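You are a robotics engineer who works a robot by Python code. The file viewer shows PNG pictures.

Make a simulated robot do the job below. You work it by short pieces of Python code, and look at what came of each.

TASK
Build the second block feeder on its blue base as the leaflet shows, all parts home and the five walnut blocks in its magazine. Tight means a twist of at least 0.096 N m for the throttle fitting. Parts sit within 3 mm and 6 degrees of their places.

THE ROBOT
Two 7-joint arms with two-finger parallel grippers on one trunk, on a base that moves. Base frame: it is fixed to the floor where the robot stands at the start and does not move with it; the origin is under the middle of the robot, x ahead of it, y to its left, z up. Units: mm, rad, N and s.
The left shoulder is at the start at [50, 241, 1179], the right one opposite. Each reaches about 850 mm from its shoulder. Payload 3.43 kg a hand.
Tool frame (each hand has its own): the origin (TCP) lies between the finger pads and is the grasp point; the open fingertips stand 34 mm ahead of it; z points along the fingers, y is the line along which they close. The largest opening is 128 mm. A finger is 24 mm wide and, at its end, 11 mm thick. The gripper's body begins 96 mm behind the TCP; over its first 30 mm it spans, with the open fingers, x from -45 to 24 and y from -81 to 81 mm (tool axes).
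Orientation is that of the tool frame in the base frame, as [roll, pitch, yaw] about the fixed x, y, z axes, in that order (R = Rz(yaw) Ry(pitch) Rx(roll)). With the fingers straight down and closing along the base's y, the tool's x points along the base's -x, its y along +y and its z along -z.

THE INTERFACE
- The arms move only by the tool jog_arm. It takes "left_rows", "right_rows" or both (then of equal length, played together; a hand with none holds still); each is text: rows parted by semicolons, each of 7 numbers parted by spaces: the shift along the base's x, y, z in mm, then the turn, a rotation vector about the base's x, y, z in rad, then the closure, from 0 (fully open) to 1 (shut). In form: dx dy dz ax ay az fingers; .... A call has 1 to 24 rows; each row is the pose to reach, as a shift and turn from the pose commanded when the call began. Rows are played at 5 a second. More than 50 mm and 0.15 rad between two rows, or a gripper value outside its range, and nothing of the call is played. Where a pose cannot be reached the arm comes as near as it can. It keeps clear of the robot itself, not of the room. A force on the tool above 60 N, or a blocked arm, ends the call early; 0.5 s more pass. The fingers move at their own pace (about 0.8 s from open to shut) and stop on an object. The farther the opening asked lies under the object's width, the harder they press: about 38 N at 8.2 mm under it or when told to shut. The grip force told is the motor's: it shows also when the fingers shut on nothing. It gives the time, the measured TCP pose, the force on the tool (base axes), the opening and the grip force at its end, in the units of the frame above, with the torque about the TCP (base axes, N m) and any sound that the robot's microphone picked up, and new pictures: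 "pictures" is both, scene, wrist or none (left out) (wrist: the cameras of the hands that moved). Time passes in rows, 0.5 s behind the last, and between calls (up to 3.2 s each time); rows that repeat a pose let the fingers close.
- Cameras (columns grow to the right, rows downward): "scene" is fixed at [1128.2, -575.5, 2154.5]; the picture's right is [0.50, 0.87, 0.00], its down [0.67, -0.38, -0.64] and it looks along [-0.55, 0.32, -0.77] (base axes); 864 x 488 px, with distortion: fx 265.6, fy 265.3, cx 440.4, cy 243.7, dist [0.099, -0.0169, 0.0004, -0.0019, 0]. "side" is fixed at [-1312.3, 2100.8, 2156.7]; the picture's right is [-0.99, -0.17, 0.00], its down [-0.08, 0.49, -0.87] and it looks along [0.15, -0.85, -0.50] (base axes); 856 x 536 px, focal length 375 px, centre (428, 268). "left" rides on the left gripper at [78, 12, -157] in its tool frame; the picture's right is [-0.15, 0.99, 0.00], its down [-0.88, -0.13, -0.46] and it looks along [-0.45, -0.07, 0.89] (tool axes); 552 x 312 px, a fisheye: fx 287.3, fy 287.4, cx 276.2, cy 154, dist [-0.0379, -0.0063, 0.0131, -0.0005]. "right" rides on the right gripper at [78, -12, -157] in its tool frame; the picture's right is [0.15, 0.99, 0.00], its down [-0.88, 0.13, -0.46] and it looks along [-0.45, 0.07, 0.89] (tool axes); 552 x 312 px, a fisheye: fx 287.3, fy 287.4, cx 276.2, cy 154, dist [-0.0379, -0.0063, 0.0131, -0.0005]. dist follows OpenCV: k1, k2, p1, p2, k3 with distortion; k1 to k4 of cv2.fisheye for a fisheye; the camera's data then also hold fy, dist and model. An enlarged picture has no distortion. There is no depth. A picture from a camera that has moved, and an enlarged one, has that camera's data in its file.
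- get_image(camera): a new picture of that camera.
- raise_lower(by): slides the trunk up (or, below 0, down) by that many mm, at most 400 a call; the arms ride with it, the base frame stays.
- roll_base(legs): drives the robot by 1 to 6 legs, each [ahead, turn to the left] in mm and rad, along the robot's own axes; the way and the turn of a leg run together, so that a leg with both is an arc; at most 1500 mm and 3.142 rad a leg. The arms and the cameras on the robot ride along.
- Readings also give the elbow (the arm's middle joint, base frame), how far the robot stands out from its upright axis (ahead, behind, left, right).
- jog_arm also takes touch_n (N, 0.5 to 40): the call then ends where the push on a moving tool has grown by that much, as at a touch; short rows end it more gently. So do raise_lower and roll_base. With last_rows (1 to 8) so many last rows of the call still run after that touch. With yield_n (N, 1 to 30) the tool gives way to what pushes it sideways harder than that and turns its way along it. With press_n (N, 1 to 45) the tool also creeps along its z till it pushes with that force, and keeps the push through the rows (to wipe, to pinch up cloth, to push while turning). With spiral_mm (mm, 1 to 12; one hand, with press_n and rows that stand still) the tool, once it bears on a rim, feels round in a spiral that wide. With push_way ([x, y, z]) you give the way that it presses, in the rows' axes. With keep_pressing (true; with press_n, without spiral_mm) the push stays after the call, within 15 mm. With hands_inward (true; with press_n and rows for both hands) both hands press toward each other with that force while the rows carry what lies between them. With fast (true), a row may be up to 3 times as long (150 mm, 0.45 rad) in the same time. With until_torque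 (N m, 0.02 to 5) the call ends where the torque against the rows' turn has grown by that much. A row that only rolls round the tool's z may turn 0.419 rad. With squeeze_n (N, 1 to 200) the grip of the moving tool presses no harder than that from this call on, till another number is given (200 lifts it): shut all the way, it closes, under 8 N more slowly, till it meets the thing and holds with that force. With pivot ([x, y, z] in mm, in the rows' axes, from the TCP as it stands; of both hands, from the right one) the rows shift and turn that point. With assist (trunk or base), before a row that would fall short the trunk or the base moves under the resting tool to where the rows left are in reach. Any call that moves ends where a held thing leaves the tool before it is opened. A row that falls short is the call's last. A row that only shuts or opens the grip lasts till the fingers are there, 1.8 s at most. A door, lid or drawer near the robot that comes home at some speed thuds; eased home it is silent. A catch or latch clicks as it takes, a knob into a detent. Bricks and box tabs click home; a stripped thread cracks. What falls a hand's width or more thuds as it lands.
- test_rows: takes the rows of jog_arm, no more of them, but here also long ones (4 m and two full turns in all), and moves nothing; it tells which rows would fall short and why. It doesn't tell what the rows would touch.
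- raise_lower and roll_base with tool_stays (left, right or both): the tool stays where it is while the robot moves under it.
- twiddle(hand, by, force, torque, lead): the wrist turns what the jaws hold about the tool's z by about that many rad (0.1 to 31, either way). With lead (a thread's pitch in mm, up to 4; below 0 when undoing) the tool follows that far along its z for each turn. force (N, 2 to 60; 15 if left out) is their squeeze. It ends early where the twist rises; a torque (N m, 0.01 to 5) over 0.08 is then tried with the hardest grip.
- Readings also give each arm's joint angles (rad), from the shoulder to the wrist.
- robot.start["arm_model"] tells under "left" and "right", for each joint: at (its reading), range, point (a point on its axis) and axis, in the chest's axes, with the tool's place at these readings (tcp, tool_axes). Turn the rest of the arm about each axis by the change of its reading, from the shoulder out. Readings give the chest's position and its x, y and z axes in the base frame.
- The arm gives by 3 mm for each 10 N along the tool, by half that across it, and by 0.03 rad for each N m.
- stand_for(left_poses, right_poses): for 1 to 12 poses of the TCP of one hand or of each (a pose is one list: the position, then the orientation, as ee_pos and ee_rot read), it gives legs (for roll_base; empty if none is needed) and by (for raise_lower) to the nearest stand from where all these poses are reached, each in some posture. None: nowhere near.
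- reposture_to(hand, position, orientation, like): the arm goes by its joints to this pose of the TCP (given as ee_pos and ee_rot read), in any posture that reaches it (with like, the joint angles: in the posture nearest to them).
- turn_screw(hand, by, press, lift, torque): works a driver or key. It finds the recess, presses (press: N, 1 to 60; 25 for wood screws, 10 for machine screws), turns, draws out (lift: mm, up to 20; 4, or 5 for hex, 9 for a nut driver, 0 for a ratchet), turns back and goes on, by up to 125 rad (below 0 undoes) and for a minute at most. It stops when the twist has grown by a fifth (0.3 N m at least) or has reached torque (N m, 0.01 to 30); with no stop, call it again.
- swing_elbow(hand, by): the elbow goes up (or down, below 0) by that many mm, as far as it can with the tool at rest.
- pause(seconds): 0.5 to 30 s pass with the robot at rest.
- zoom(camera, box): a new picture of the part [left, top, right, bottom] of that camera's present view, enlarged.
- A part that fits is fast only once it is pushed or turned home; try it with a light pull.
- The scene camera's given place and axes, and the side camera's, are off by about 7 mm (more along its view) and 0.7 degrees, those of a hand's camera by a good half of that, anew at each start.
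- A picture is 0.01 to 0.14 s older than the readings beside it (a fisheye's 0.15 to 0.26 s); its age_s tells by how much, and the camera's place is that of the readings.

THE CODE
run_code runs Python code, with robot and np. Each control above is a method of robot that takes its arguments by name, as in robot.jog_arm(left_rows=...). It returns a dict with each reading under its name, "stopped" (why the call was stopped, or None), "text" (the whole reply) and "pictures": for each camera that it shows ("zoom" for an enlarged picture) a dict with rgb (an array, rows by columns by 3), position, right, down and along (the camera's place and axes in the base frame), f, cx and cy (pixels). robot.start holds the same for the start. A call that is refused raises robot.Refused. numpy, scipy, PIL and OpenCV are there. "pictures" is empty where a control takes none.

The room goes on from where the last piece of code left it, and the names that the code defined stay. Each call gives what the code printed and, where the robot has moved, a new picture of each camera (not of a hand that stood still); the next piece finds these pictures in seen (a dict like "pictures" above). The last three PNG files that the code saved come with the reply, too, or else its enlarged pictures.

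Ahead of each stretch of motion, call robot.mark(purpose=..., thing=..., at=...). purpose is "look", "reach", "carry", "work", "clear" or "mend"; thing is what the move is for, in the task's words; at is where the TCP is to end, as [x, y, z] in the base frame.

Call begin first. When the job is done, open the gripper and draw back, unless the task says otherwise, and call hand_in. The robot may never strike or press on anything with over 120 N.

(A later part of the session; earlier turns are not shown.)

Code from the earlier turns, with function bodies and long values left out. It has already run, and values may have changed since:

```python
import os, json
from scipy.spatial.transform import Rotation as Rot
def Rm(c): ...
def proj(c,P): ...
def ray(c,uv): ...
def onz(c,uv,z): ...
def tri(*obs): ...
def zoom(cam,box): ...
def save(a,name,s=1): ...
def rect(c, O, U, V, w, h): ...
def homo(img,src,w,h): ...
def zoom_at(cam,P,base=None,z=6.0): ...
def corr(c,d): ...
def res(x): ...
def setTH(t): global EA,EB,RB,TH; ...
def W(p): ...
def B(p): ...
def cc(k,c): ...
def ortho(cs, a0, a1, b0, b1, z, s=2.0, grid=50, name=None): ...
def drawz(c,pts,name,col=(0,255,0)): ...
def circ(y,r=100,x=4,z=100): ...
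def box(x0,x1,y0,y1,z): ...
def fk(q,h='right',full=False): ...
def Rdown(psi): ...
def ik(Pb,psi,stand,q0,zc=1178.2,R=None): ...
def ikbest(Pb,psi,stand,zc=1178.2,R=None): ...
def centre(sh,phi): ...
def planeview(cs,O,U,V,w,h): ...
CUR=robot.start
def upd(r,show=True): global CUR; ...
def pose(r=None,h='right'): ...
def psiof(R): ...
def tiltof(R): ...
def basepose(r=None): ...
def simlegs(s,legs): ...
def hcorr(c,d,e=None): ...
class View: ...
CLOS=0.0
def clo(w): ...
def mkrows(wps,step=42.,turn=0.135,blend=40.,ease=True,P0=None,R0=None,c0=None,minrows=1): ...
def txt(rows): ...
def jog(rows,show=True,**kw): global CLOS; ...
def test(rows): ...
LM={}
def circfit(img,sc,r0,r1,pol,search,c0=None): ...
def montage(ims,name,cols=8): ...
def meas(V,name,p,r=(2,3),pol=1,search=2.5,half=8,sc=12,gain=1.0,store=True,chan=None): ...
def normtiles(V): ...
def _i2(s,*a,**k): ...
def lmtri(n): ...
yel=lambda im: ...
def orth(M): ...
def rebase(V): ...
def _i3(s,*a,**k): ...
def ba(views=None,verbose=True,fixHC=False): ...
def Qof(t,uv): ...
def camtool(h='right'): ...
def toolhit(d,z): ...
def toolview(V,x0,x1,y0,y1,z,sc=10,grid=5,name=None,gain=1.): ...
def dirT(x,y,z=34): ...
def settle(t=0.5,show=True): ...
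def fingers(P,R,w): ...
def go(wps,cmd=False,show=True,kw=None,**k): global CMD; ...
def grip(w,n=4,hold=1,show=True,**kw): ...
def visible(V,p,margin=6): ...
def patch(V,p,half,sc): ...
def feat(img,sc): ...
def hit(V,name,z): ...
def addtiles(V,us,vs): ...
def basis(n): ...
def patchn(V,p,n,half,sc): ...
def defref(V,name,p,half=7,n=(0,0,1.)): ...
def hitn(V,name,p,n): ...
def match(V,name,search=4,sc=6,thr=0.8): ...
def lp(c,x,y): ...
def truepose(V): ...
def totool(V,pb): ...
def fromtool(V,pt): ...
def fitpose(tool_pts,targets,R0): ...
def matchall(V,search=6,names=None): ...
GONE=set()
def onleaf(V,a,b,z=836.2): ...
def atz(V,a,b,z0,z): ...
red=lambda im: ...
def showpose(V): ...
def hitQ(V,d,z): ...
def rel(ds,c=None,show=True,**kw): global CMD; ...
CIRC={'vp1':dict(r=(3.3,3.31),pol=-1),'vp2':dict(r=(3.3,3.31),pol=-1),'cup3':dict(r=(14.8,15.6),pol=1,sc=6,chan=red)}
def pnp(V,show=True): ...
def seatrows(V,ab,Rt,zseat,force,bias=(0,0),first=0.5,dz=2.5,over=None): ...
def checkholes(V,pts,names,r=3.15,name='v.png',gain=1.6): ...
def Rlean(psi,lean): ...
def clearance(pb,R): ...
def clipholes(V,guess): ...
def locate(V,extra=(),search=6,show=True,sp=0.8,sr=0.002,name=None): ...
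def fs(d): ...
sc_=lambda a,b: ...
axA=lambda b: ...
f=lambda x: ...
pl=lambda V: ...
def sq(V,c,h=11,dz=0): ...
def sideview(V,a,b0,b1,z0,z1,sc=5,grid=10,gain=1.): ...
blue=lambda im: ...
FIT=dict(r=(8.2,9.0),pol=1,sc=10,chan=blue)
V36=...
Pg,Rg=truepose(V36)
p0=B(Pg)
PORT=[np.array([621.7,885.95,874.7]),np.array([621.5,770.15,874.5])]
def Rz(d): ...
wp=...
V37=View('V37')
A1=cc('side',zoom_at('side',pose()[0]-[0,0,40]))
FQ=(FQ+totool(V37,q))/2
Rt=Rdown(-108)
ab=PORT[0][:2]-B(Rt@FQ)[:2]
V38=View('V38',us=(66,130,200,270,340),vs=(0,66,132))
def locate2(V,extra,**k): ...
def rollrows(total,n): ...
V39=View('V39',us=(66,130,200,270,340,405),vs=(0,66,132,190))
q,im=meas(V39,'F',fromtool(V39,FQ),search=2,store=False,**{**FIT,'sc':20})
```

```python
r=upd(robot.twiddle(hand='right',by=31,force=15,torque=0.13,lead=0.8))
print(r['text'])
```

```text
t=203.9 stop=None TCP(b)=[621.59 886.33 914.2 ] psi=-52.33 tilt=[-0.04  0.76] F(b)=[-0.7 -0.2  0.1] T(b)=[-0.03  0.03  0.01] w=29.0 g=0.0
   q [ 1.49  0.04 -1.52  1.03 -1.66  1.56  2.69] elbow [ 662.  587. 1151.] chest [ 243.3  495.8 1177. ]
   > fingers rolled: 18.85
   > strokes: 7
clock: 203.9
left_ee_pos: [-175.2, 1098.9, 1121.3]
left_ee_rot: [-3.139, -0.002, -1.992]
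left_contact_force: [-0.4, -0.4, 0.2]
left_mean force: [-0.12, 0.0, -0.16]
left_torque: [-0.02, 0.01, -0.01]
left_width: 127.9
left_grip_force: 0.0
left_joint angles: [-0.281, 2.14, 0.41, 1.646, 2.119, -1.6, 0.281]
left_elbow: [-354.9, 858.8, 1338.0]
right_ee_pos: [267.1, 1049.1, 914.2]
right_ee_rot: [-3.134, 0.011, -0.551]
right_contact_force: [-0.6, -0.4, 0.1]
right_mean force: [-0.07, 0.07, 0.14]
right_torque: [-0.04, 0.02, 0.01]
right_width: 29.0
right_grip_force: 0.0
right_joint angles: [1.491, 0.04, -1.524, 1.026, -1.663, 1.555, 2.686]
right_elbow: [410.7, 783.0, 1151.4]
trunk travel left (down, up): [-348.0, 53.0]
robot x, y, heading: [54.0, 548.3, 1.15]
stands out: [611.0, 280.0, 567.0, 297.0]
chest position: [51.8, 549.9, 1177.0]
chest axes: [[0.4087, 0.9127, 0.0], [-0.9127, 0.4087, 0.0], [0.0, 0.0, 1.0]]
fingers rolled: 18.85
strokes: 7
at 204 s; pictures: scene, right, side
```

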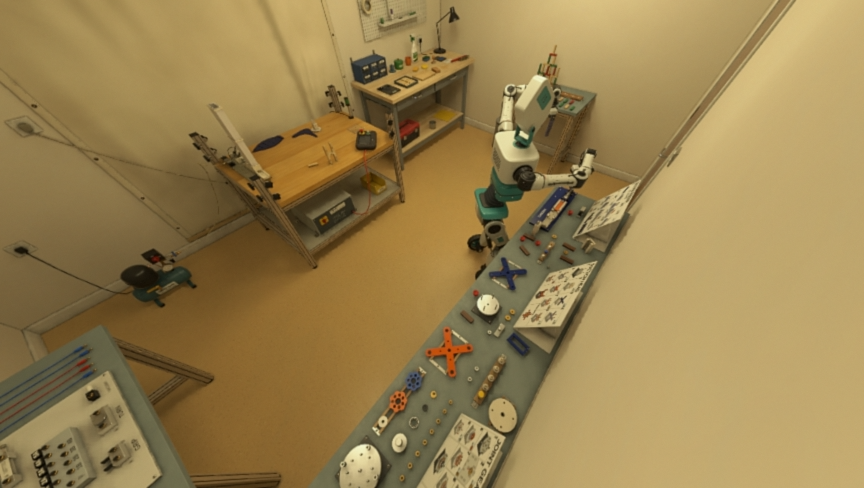

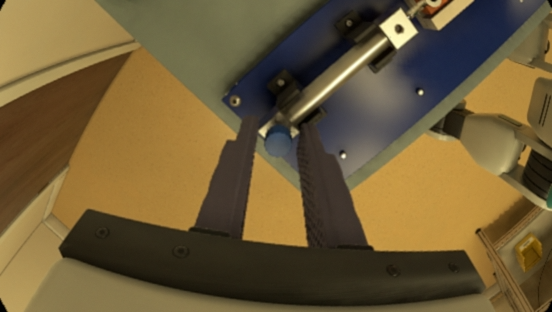

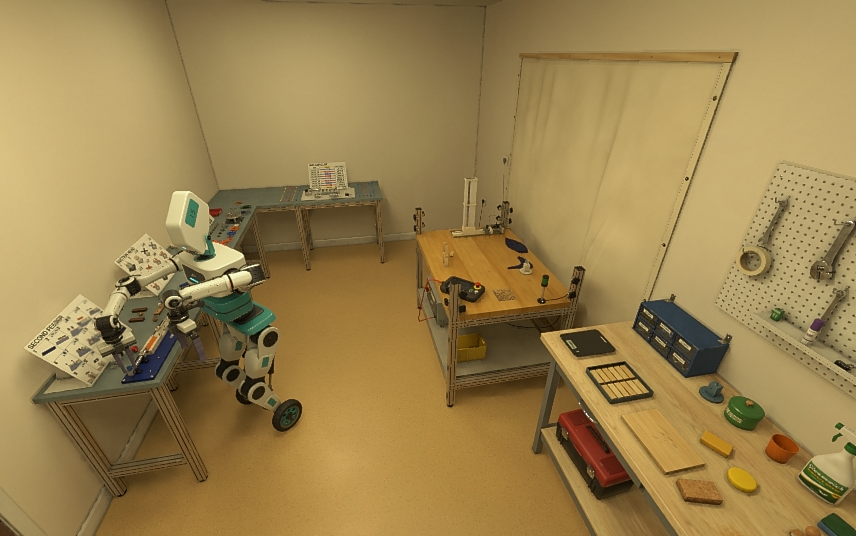

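```python
print({k:v for k,v in r.items() if not k.startswith(('left','right','pict','text','chest'))})
V40=View('V40',us=(66,130,200,270,340,405),vs=(0,66,132,190));locate(V40,['Va','Vb','C1at','C2at','C2bt'],name='lm.png')
def headz(V,port,z0=897.):
    q,im=meas(V,'F',[port[0],port[1],z0],search=3,store=False,**{**FIT,'sc':20});C=B(V.cam()['position']);d=q-C
    t=((port[:2]-C[:2])@d[:2])/(d[:2]@d[:2]);p=C+t*d;print('head top',p,'(port',port[:2],')');return im
montage([headz(V39,PORT[0],899.5),headz(V40,PORT[0])],'v.png')
A1=cc('side',zoom_at('side',W(PORT[0])));save(A1['rgb'][168:368,278:578],'a1.png',4)
```

```text
{'stopped': None, 'clock': 203.9, 'trunk travel left (down, up)': [-348.0, 53.0], 'robot x, y, heading': [54.0, 548.3, 1.15], 'stands out': [611.0, 280.0, 567.0, 297.0], 'fingers rolled': 18.85, 'strokes': 7}
  dropped C2bt 1.96
  res {'Va': 0.07, 'Vb': 0.06, 'C1at': 0.08, 'C2at': 0.05}
V40 true [621.222 885.54  913.982] psi -52.36 tilt [-0.066  0.74 ] read [621.589 886.33  914.2  ]
head top [621.557 886.266 899.197] (port [621.45 886.15] )
head top [621.51  886.211 896.955] (port [621.45 886.15] )
at 204 s; pictures: lm.png, v.png, a1.png
```

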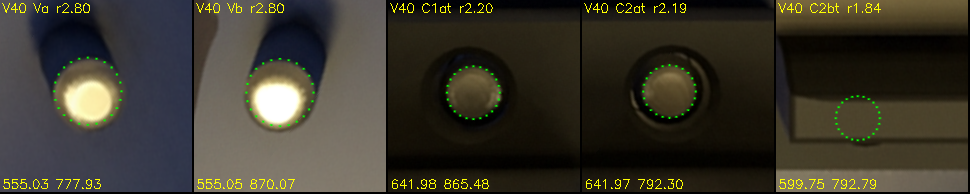

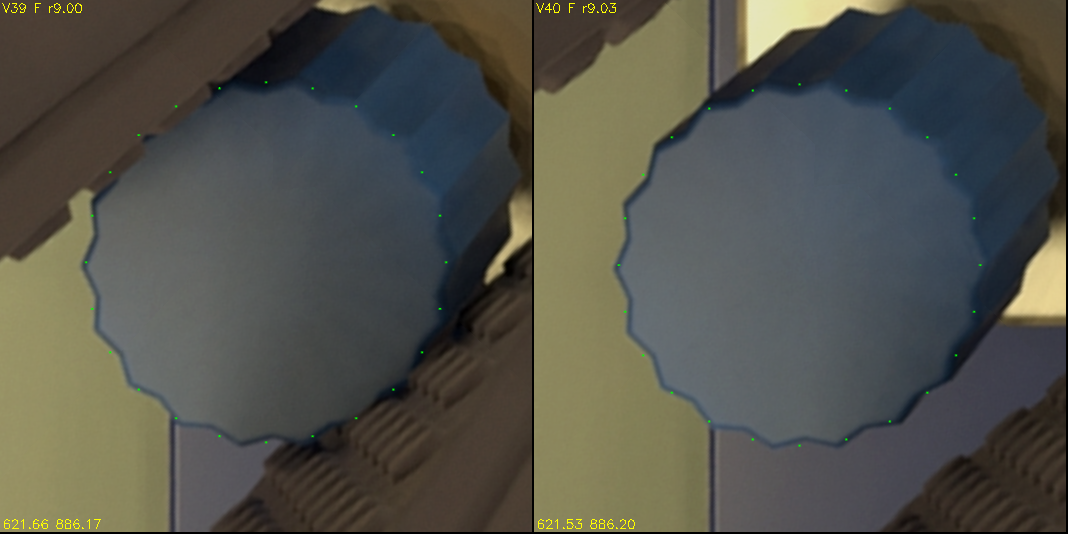

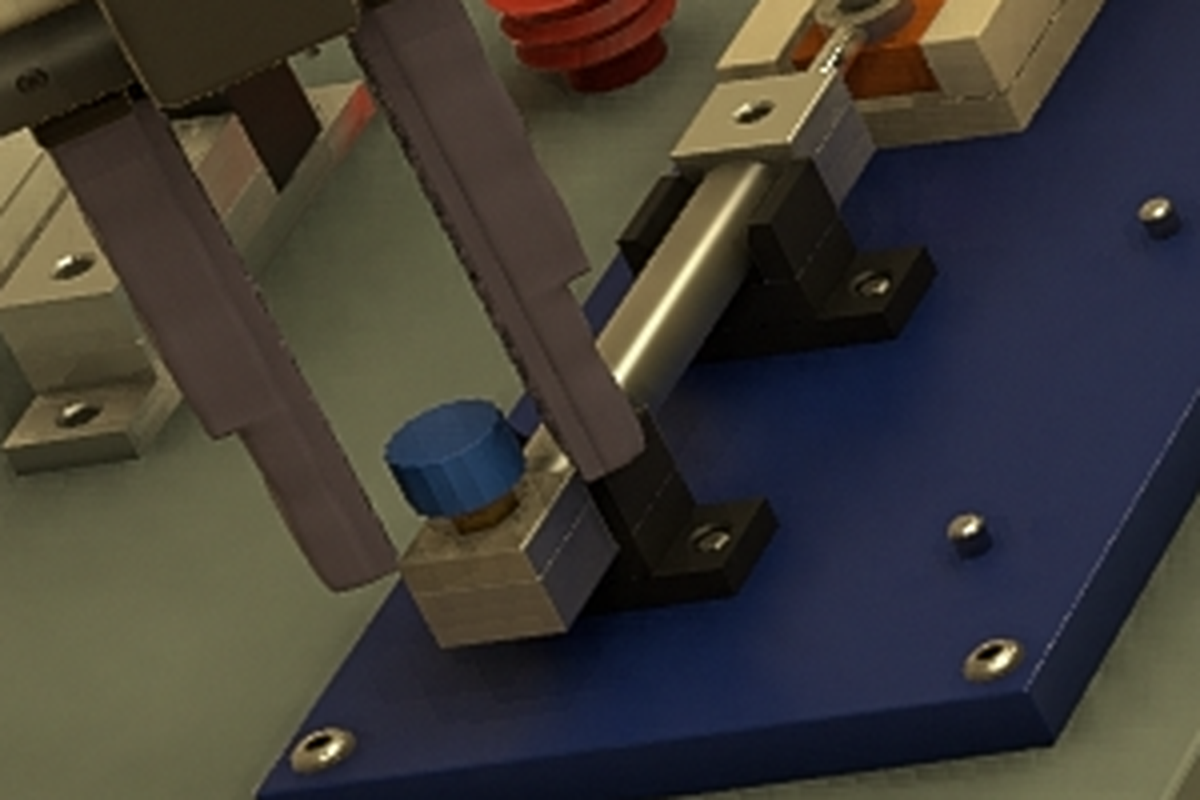

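```python
r=upd(robot.twiddle(hand='right',by=15,force=15,torque=0.13,lead=0.8))
print({k:v for k,v in r.items() if not k.startswith(('left','right','pict','text','chest'))})
V41=View('V41',us=(66,130,200,270,340,405),vs=(0,66,132,190));locate(V41,['Va','Vb','C1at','C1bt','C2at','vp1','vp2'])
montage([headz(V41,PORT[0])],'v.png')
```

```text
t=224.4 stop=the twist at the wrist rose to the torque asked for TCP(b)=[621.87 886.22 914.  ] psi=132.97 tilt=[0.07 0.22] F(b)=[ 0.3  0.1 -0.1] T(b)=[-0.03  0.03  0.01] w=29.0 g=0.0
   q [ 1.52  0.03 -1.58  1.01 -1.61  1.53 -0.55] elbow [ 661.  586. 1163.] chest [ 243.3  495.8 1177. ]
   > fingers rolled: 0.716
   > strokes: 2
   > stopped: the twist at the wrist rose to the torque asked for
{'stopped': 'the twist at the wrist rose to the torque asked for', 'clock': 224.4, 'trunk travel left (down, up)': [-348.0, 53.0], 'robot x, y, heading': [54.0, 548.3, 1.15], 'stands out': [610.0, 280.0, 567.0, 296.0], 'fingers rolled': 0.716, 'strokes': 2}
  dropped C1at 1.06
  dropped C2at 1.19
  res {'tF': 0.07, 'tE': 0.03, 'tD': 0.06, 'tFb': 0.08, 'Va': 0.18, 'Vb': 0.22, 'C1bt': 0.22}
V41 true [622.019 886.025 913.59 ] psi 132.93 tilt [0.108 0.315] read [621.87  886.223 914.   ]
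head top [621.384 886.063 897.424] (port [621.45 886.15] )
at 224 s; pictures: scene, right, side, v.png
```

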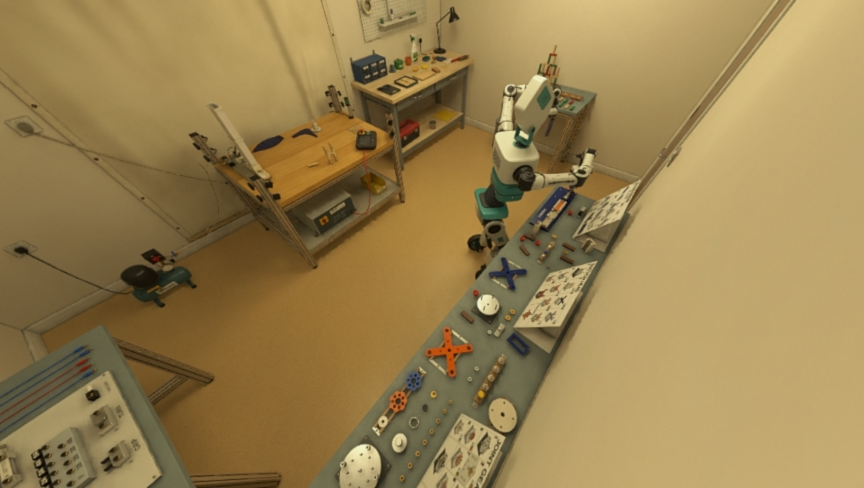

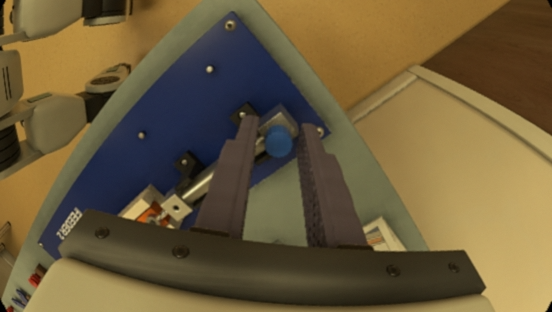

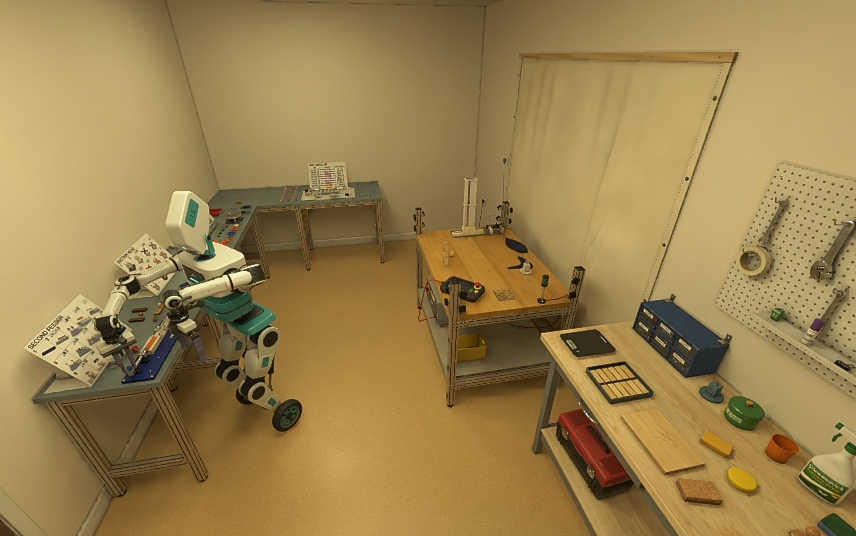

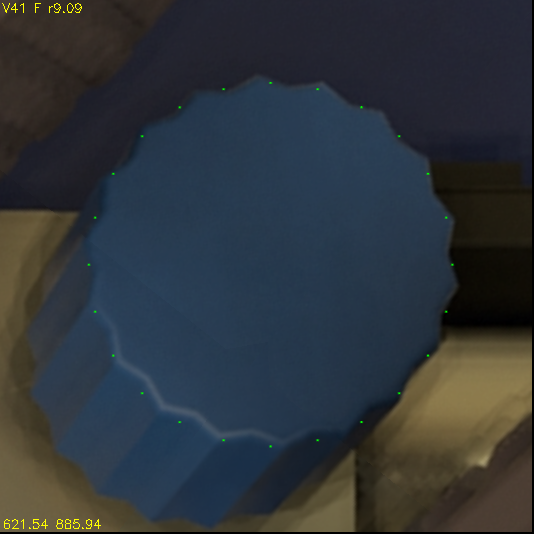

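```python
CLOS=clo(29.0);CMD=truepose(V41);p0=B(CMD[0]);f2=LM['f2']
robot.mark(purpose='clear',thing='first throttle fitting',at=list(W([p0[0],p0[1],955])))
robot.mark(purpose='reach',thing='second blue throttle fitting',at=list(W([f2[0],f2[1],875])))
wp=[((p0[0],p0[1],968),None,29),((725,400,965),170,29),((f2[0],f2[1],945),180,29),((f2[0],f2[1],897),180,29)]
test(mkrows(wp,blend=[22,60,22]))
go(wp,cmd=True,blend=[22,60,22])
settle()
V42=View('V42',us=(0,66,130,200,270,340,405));locate(V42,['nut','nut2','s1','f2','s2','spc'])
```

```text
19 every row is in reach
t=228.6 stop=None TCP(b)=[724.96 249.98 895.4 ] psi=-179.75 tilt=[-0.    0.03] F(b)=[0.2 0.2 0.3] T(b)=[-0.04 -0.01  0.02] w=29.0 g=0.2
   q [ 1.54  2.25 -1.72  2.25 -1.66  1.42 -2.36] elbow [ 502.   58. 1178.] chest [ 244.5  495.  1174.6]
   > right joints allow a turn about the tool's z of: [5.411, -0.524]
t=229.1 stop=None TCP(b)=[725.01 250.39 895.9 ] psi=-179.81 tilt=[ 0.11 -0.02] F(b)=[-0.5  0.3 -0.3] T(b)=[-0.02  0.01 -0.02] w=29.0 g=0.0
   q [ 1.54  2.25 -1.72  2.25 -1.66  1.42 -2.36] elbow [ 502.   58. 1178.] chest [ 244.5  495.1 1174.6]
  dropped nut2 0.94
  res {'s4x': 0.15, 'sc': 0.09, 'sf': 0.06, 'nut': 0.08, 's1': 0.01, 'f2': 0.13, 's2': 0.09, 'spc': 0.05}
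V42 true [724.462 250.9   895.44 ] psi -179.81 tilt [ 0.094 -0.028] read [725.01  250.392 895.9  ]
at 229 s; pictures: scene, right, side, 1365_zoom.png, 1366_zoom.png, 1367_zoom.png
```

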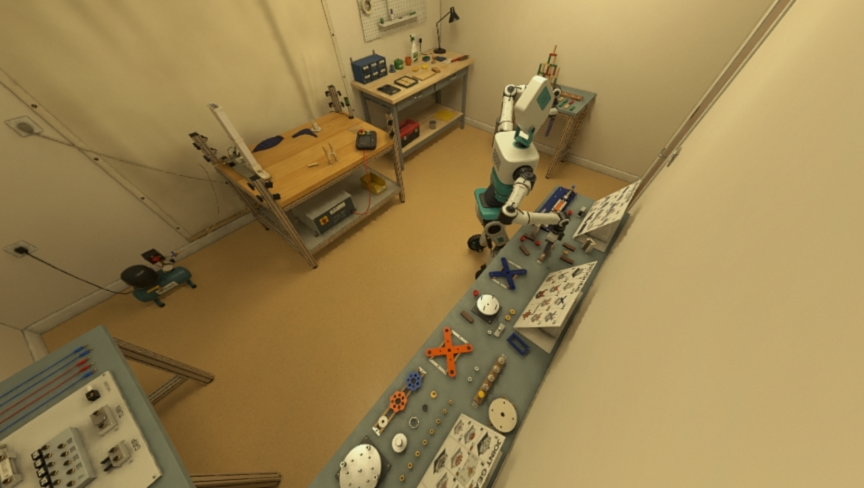

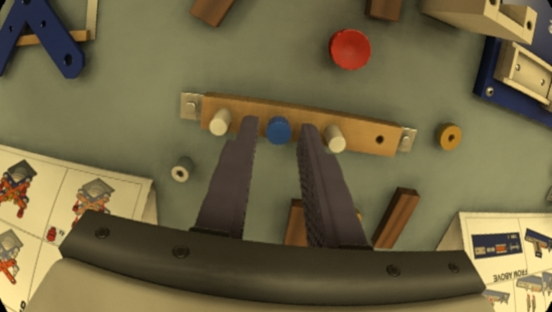

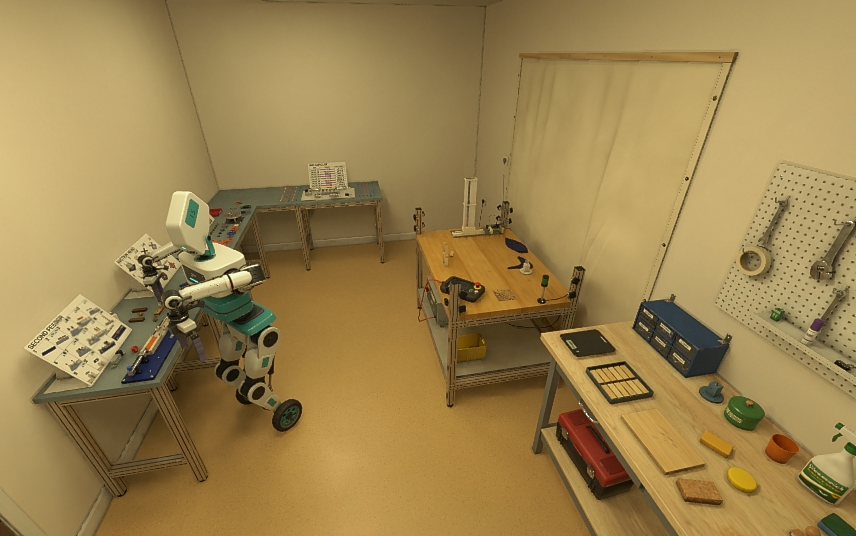

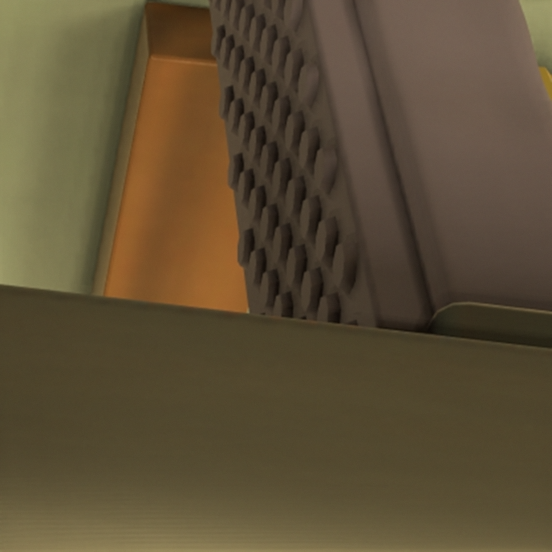

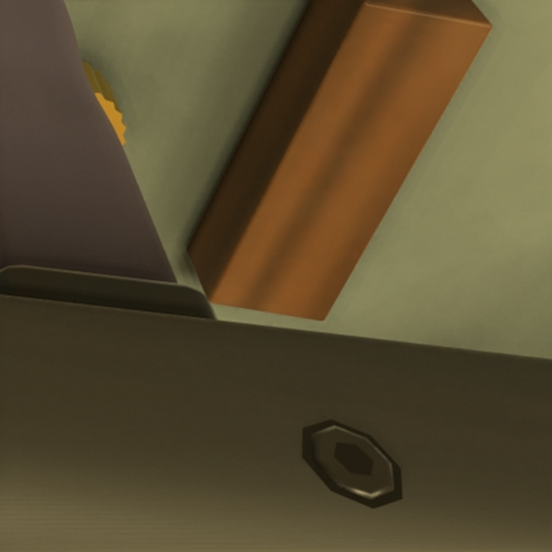

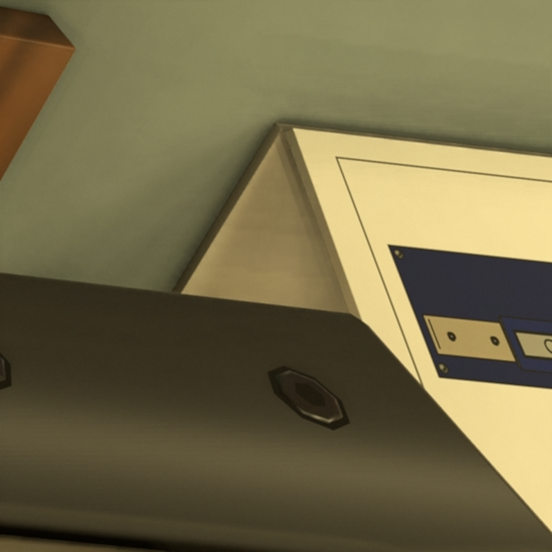

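```python
CMD=truepose(V42)
r=go([((f2[0],f2[1],875),180,29)],cmd=True,step=10,kw=dict(touch_n=4))
assert not r['stopped']
grip(6,n=2,hold=2);GONE.add('f2')
V43=View('V43',us=(0,66,130,200,270,340,405),vs=(0,66,132));locate(V43,['nut','s1','s2','spc'])
q,im=meas(V43,'F',f2,search=2,store=False,**{**FIT,'sc':20});FQ=totool(V43,q);print(q,FQ)
assert abs(CUR['right_width']-17.5)<1.5 and np.hypot(*FQ[:2])<1.5
Pg,Rg=truepose(V43);CMD=(Pg,Rg);p0=B(Pg);PORT[1]=np.array([621.45,770.3,874.6])
Rt=Rz(86)@Rg;ab=PORT[1][:2]-B(Rt@FQ)[:2]
robot.mark(purpose='carry',thing='second throttle fitting to the front port of the cylinder',at=list(W([*ab,918])))
wp=[((p0[0],p0[1],885),None,None),((p0[0],p0[1],905),None,None),((725,400,965),Rz(15)@Rg,None),((ab[0]+3,ab[1]-15,962),Rt,None),((*ab,906.5+FQ[2]),Rt,None)]
test(mkrows(wp,blend=[2,10,50,22],step=40))
go(wp,cmd=True,blend=[2,10,50,22],step=40)
settle()
V44=View('V44');locate(V44,['Va','Vb','vp1','vp2','cup3','m1','m3','C1at','C1bt','C2at','C2bt'])
q,im2=meas(V44,'F',fromtool(V44,FQ),search=2,store=False,**{**FIT,'sc':20});print(totool(V44,q),fromtool(V44,FQ))
montage([im,im2,V44.top(600,645,745,795,874.6,sc=14,grid=5)],'v.png')
```

```text
t=230.6 stop=None TCP(b)=[726.92 249.78 876.  ] psi=-179.81 tilt=[ 0.11 -0.02] F(b)=[-0.1  0.1  1.6] T(b)=[-0.01 -0.03 -0.01] w=29.0 g=0.0
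   q [ 1.54  2.24 -1.78  2.23 -1.7   1.37 -2.35] elbow [ 506.   54. 1176.] chest [ 243.2  495.6 1171.9]
   > right joints allow a turn about the tool's z of: [5.411, -0.524]
t=231.7 stop=None TCP(b)=[726.82 249.81 876.1 ] psi=-179.81 tilt=[ 0.11 -0.02] F(b)=[ 0.1 -1.2 -0.6] T(b)=[ 0.02  0.   -0.01] w=17.4 g=38.1
   q [ 1.54  2.24 -1.78  2.23 -1.7   1.37 -2.35] elbow [ 506.   54. 1176.] chest [ 243.2  495.5 1172.1]
   > right joints allow a turn about the tool's z of: [5.411, -0.524]
  res {'sc': 0.05, 'sf': 0.02, 'nut': 0.05, 's1': 0.06, 's2': 0.06, 'spc': 0.04}
V43 true [726.078 250.157 876.062] psi -179.85 tilt [ 0.126 -0.007] read [726.822 249.812 876.1  ]
[725.694 249.753 856.496] [ 0.427 -0.401 19.565]
17 every row is in reach
t=235.5 stop=None TCP(b)=[620.61 770.03 926.8 ] psi=-94.15 tilt=[-0.08  0.18] F(b)=[-0.9 -0.3  0.1] T(b)=[ 0.02 -0.01 -0.02] w=17.4 g=37.7
   q [ 1.53  0.42 -1.57  1.64 -1.61  1.56 -2.63] elbow [ 732.  489. 1168.] chest [ 242.8  494.8 1178.8]
   > right joints allow a turn about the tool's z of: [5.585, -0.349]
t=236.0 stop=None TCP(b)=[620.72 769.77 927.  ] psi=-94.15 tilt=[-0.08  0.18] F(b)=[-0.6 -0.7  0.4] T(b)=[-0.05  0.02  0.  ] w=17.4 g=37.9
   q [ 1.53  0.42 -1.57  1.65 -1.61  1.56 -2.63] elbow [ 732.  489. 1168.] chest [ 242.9  494.7 1178.8]
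  dropped Vb 2.38
  dropped C2at 2.21
  dropped C1at 1.1
  res {'fh': 0.05, 'Va': 0.09, 'vp1': 0.07, 'vp2': 0.03, 'C1bt': 0.22, 'C2bt': 0.09}
V44 true [620.551 770.175 926.647] psi -94.13 tilt [-0.085  0.127] read [620.721 769.771 927.   ]
[-0.283 -0.595 19.566] [620.891 769.763 907.08 ]
at 236 s; pictures: scene, right, side
```

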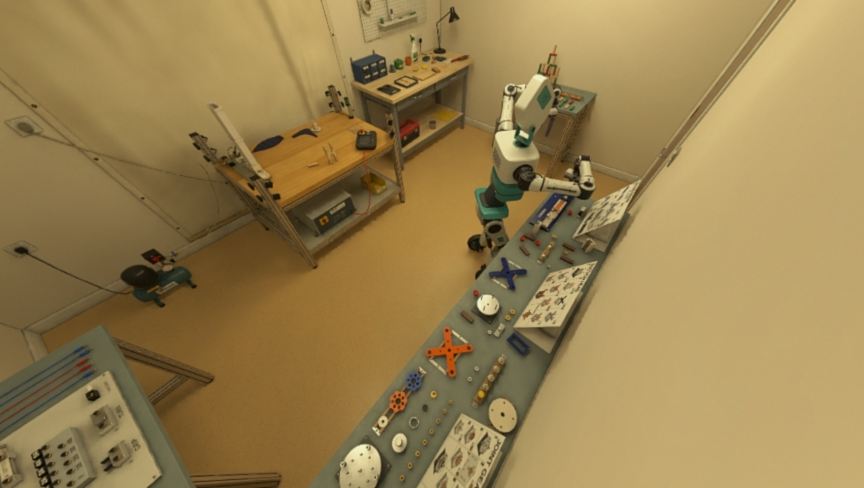

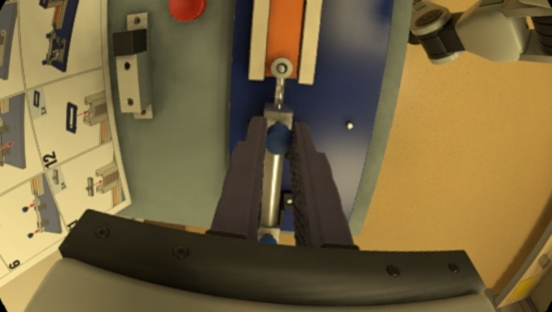

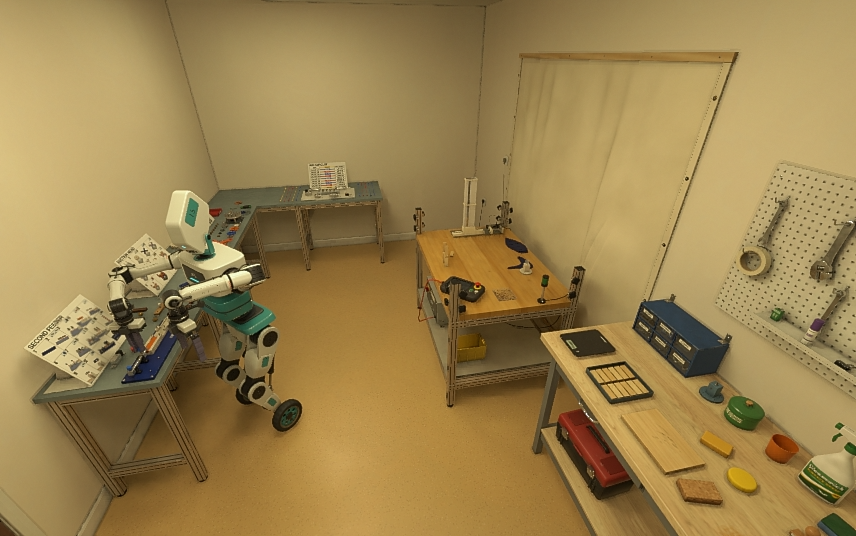

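```python
montage([im,im2,V44.top(600,645,715,795,874.6,sc=12,grid=5)],'w1.png')
```

```text
at 236 s; pictures: none, as the robot has not moved
```

```python
print(os.getcwd(),len(os.listdir('.')),[(f,os.path.getsize(f)) for f in('w1.png','v.png','lm.png')])
print(sum(os.path.getsize(f) for f in os.listdir('.') if os.path.isfile(f))/1e6,sorted(os.listdir('.'))[:5])
```

```text
/workdir/runs/start0 23 [('w1.png', 829639), ('v.png', 704998), ('lm.png', 160226)]
15.493031 ['.link', '.mark', '.new', '.shown', 'a1.png']
at 236 s; pictures: none, as the robot has not moved
```

View /workdir/runs/start0/w1.png

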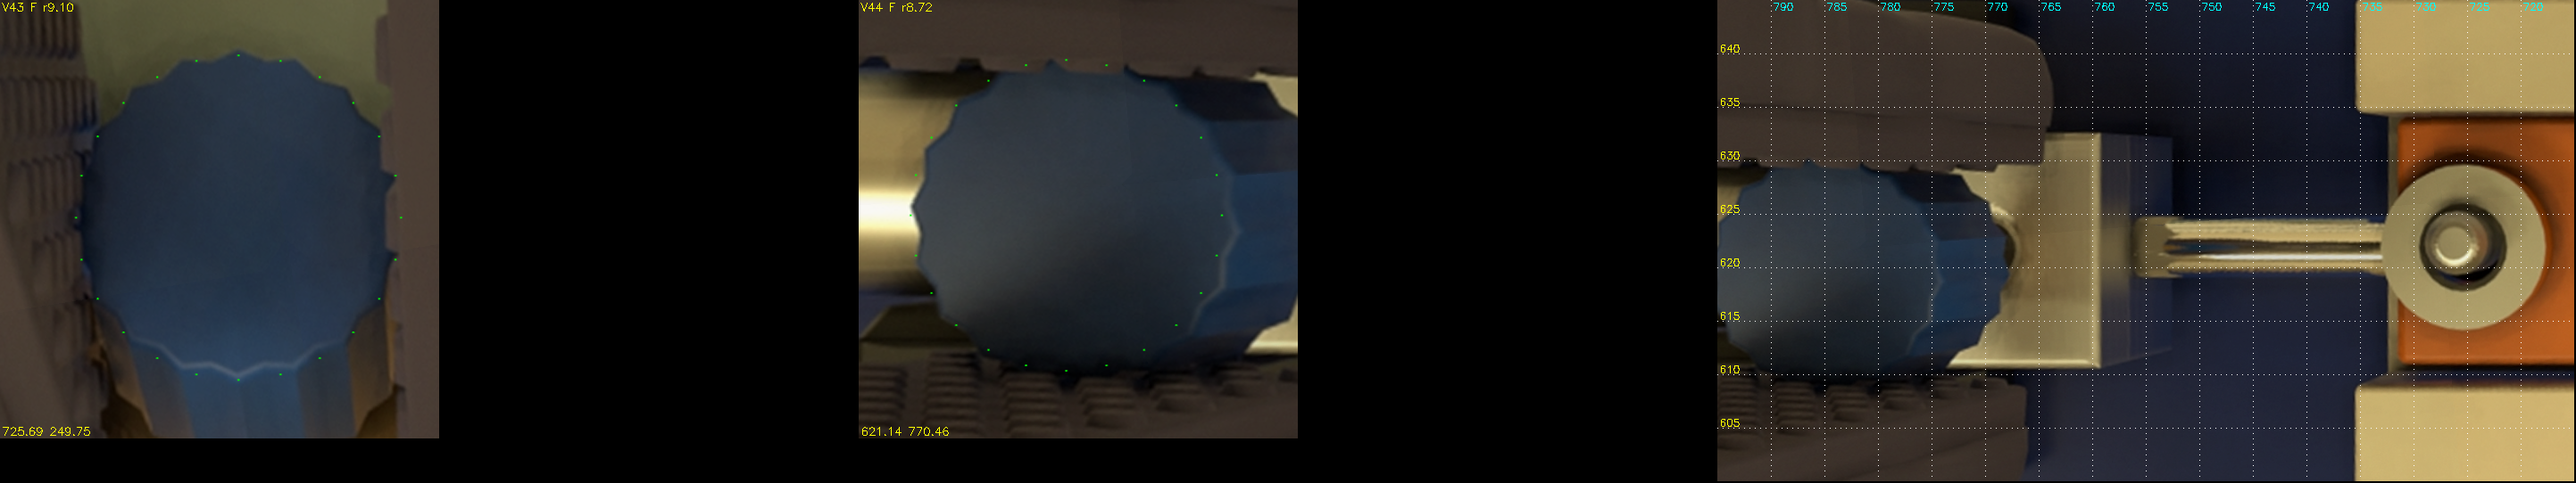

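```python
FQ=np.array([0.25,-0.5,FQ[2]]);PORT[1]=np.array([621.6,770.35,874.6]);Rt=Rdown(-94);ab=PORT[1][:2]-B(Rt@FQ)[:2]
r=jog(seatrows(V44,ab,Rt,899.8+FQ[2],3,dz=1.5,over=4),touch_n=3)
V45=View('V45',us=(0,66,130,200,270,340),vs=(0,66,132));locate(V45,['Va','vp1','vp2'])
h=fromtool(V45,FQ);print('head top',h)
assert r['stopped'] and abs(h[2]-899.8)<1.2 and np.hypot(*(h-PORT[1])[:2])<0.9
robot.mark(purpose='work',thing='screw the second throttle fitting in',at=list(W([621.6,770.35,916])))
r=jog(rollrows(5.3,14),press_n=4,until_torque=0.12)
V46=View('V46',us=(66,130,200,270,340,405),vs=(0,66,132));locate(V46,['Va','m1','m2','cup3'])
montage([headz(V45,PORT[1],899.8),headz(V46,PORT[1],899.2)],'v.png')
```

```text
correct [0.57 0.46] turn [-0.13 -0.09  0.13] to go 7.3
t=238.1 stop=stopped in row 8 (right hand): the force on the tool changed by as much as was asked; the commanded pose now lies on the row's line, as far along as the tool got TCP(b)=[622.56 770.68 919.  ] psi=-93.87 tilt=[-0.04 -0.11] F(b)=[-0.5  0.3  0.1] T(b)=[0.03 0.01 0.01] w=17.4 g=38.5
   q [ 1.52  0.42 -1.58  1.64 -1.62  1.55 -2.64] elbow [ 734.  491. 1163.] chest [ 242.9  494.7 1178.8]
   > right joints allow a turn about the tool's z of: [5.585, -0.349]
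   > stopped in row 8 (right hand): the force on the tool changed by as much as was asked; the commanded pose now lies on the row's line, as far along as the tool got
  res {'fh': 0.02, 'Va': 0.03, 'vp1': 0.03, 'vp2': 0.04}
V45 true [621.409 770.801 919.185] psi -93.85 tilt [-0.067 -0.106] read [622.562 770.677 919.   ]
head top [621.868 770.481 899.621]
t=241.8 stop=None TCP(b)=[622.34 770.65 919.  ] psi=-37.72 tilt=[-0.06 -0.07] F(b)=[-2.4 -2.2  2.4] T(b)=[ 0.01 -0.    0.  ] w=17.4 g=38.0
   q [ 1.38  0.41 -1.4   1.64 -1.74  1.68  2.65] elbow [ 726.  491. 1127.] chest [ 242.6  494.4 1178.8]
   > right joints allow a turn about the tool's z of: [0.349, -5.585]
  res {'tF': 0.11, 'tE': 0.16, 'tD': 0.14, 'tFb': 0.1, 'Va': 0.1, 'm1': 0.24, 'm2': 0.18}
V46 true [621.114 770.137 918.383] psi -36.61 tilt [ 0.05  -0.043] read [622.34  770.654 919.   ]
head top [621.375 770.327 899.635] (port [621.6  770.35] )
head top [621.59  770.33  899.081] (port [621.6  770.35] )
at 242 s; pictures: scene, right, side, v.png
```

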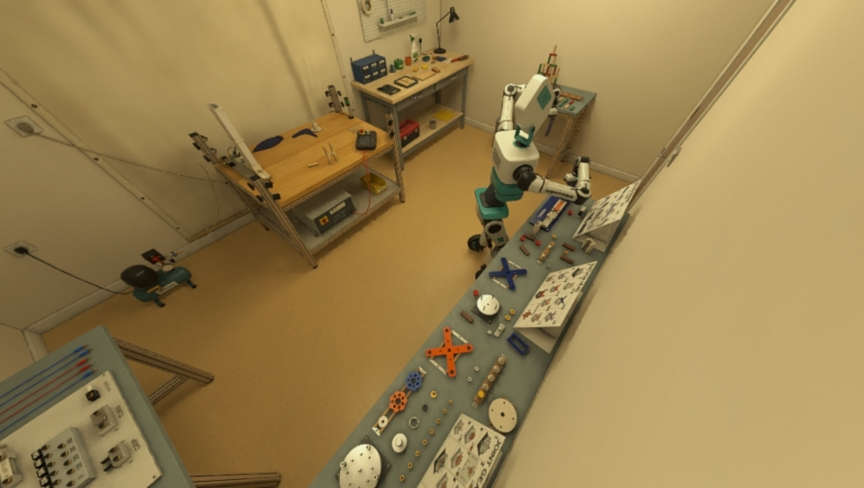

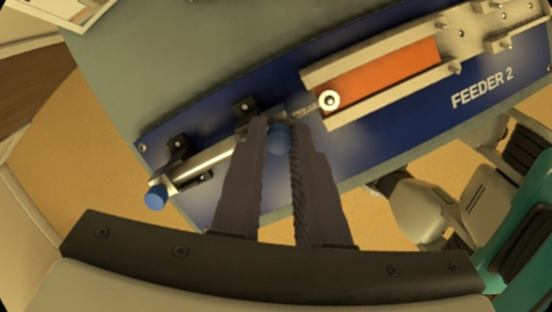

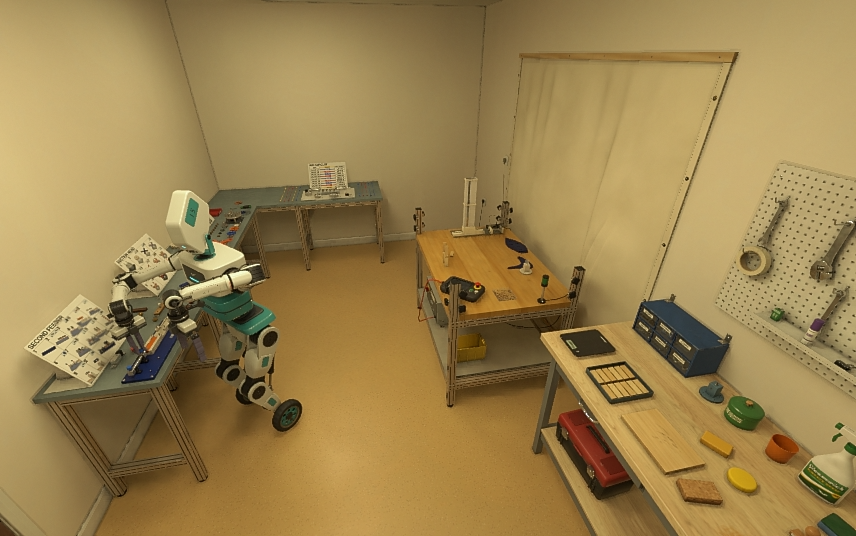

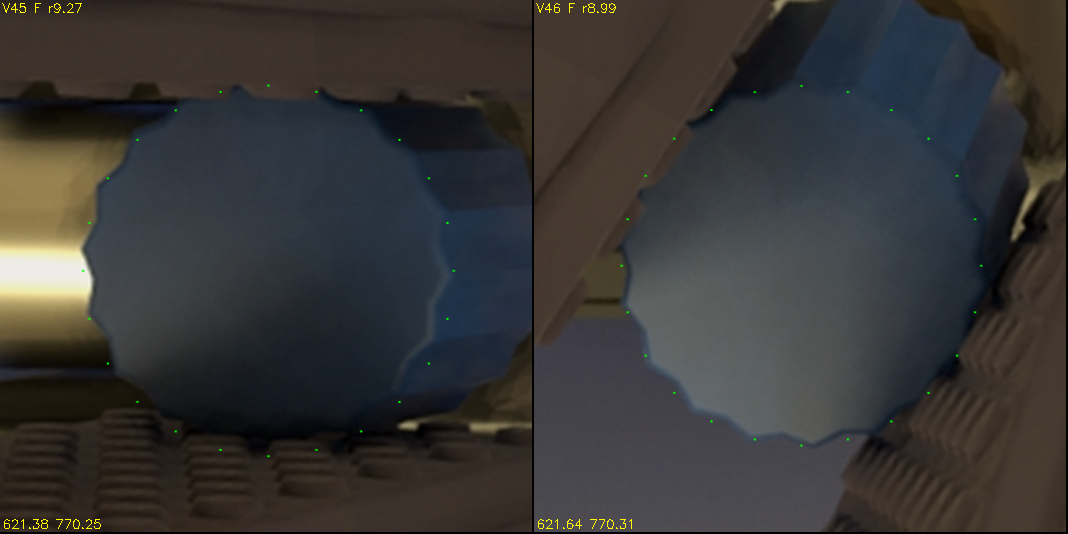

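```python
tot=5.3
for k in range(3):
    CLOS=clo(27);rows=[[0,0,0,0,0,0,CLOS]]+rollrows(-5.3,14);r=jog(rows,show=False)
    if r['stopped']: print(r['stopped']);break
    CLOS=1.0;r=jog([[0,0,0,0,0,0,1.0]],squeeze_n=10,show=False);print('grip',r['right_width'],r['right_grip_force'],B(r['right_contact_force']))
    r=jog(rollrows(5.3,14),press_n=3,until_torque=0.08)
    if r['stopped']: break
    tot+=5.3
print(tot)
V47=View('V47',us=(66,130,200,270,340,405),vs=(0,66,132));locate(V47,['Va','m1','m2','cup3'])
montage([headz(V47,PORT[1],897.2)],'v.png')
```

```text
grip 18.2 9.3 [-0.487  1.254 -0.2  ]
t=250.6 stop=None TCP(b)=[621.18 770.13 916.2 ] psi=-37.78 tilt=[0.06 0.07] F(b)=[-2.2 -1.6  2.6] T(b)=[-0.06 -0.01 -0.03] w=17.9 g=9.5
   q [ 1.32  0.4  -1.34  1.64 -1.79  1.72  2.64] elbow [ 723.  490. 1114.] chest [ 242.6  494.4 1178.8]
   > right joints allow a turn about the tool's z of: [0.349, -5.585]
grip 18.3 9.0 [-0.364 -0.397  0.4  ]
t=259.2 stop=None TCP(b)=[621.26 769.78 913.4 ] psi=-37.66 tilt=[-0.05 -0.15] F(b)=[-1.7 -1.2  1.8] T(b)=[0.   0.06 0.01] w=18.3 g=9.1
   q [ 1.29  0.39 -1.3   1.64 -1.82  1.74  2.63] elbow [ 717.  489. 1102.] chest [ 242.6  494.4 1178.8]
   > right joints allow a turn about the tool's z of: [0.349, -5.585]
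grip 18.4 9.9 [-0.703 -0.161  0.2  ]
t=267.6 stop=None TCP(b)=[621.43 769.39 911.8 ] psi=-37.78 tilt=[ 0.16 -0.17] F(b)=[-1.5 -1.9  3.3] T(b)=[-0.04  0.    0.  ] w=17.9 g=9.5
   q [ 1.27  0.39 -1.28  1.64 -1.84  1.76  2.63] elbow [ 718.  491. 1099.] chest [ 242.6  494.4 1178.8]
   > right joints allow a turn about the tool's z of: [0.349, -5.585]
21.2
  dropped m2 2.53
  dropped m1 2.54
  res {'tF': 0.14, 'tE': 0.18, 'tD': 0.3, 'tFb': 0.18, 'Va': 0.12}
V47 true [624.678 769.66  912.938] psi -37.02 tilt [ 0.183 -0.111] read [621.434 769.394 911.8  ]
head top [622.147 771.387 890.096] (port [621.6  770.35] )
at 268 s; pictures: scene, right, side, v.png
```

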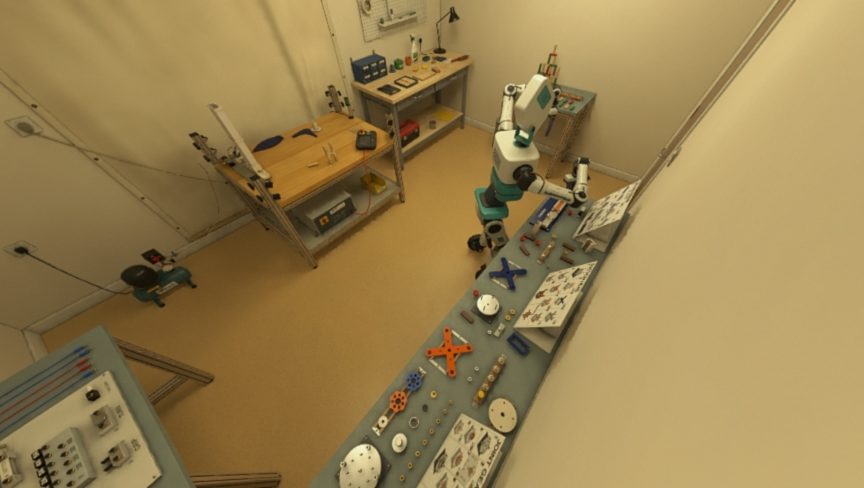

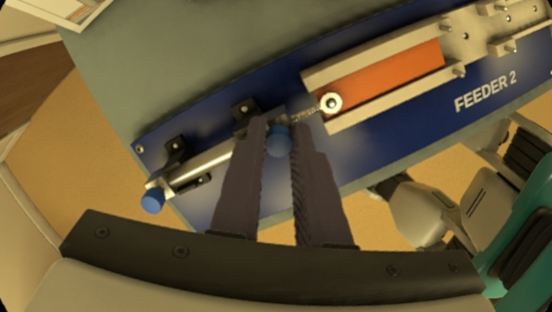

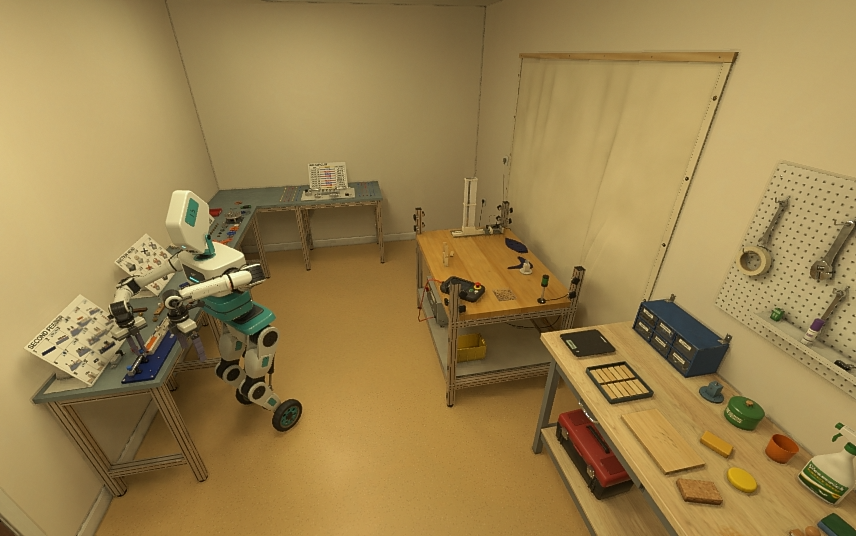

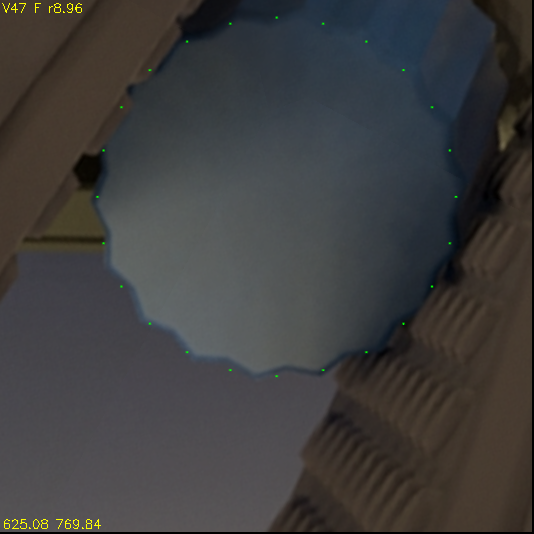

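```python
CLOS=clo(27);r=jog([[0,0,0,0,0,0,CLOS],[0,0,4,0,0,0,CLOS]],squeeze_n=200)
r=upd(robot.twiddle(hand='right',by=15,force=15,torque=0.13,lead=0.8));CLOS=clo(CUR['right_width'])
V48=View('V48');locate(V48,['Va','Vb','m1','m2','cup3','vp1','vp2','C1at','C1bt'])
montage([headz(V48,PORT[1],897)],'v.png')
```

```text
t=268.8 stop=None TCP(b)=[622.28 770.78 913.7 ] psi=-37.26 tilt=[ 0.13 -0.21] F(b)=[-0.3 -0.4 -1.2] T(b)=[-0.    0.02 -0.02] w=26.9 g=0.1
   q [ 1.28  0.39 -1.28  1.64 -1.84  1.76  2.62] elbow [ 720.  495. 1096.] chest [ 242.8  494.7 1178.8]
   > right joints allow a turn about the tool's z of: [0.349, -5.585]
t=298.7 stop=the twist at the wrist rose to the torque asked for TCP(b)=[622.17 769.65 914.3 ] psi=159.62 tilt=[0.1  0.43] F(b)=[ 0.4 -0.1  0.7] T(b)=[ 0.01 -0.01 -0.01] w=29.0 g=0.0
   q [ 1.42  0.42 -1.47  1.65 -1.71  1.61 -0.78] elbow [ 730.  488. 1138.] chest [ 242.9  494.7 1178.8]
   > fingers rolled: 3.63
   > strokes: 4
   > stopped: the twist at the wrist rose to the torque asked for
  dropped C1at 1.26
  dropped m2 0.49
  dropped cup3 0.45
  res {'tF': 0.07, 'tE': 0.04, 'tD': 0.02, 'tR': 0.05, 't2': 0.06, 'tFb': 0.11, 'Va': 0.08, 'Vb': 0.16, 'm1': 0.1, 'C1bt': 0.14}
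V48 true [621.999 770.328 913.712] psi 159.62 tilt [0.054 0.472] read [622.172 769.648 914.3  ]
head top [621.565 770.157 896.36 ] (port [621.6  770.35] )
at 299 s; pictures: scene, right, side, v.png
```

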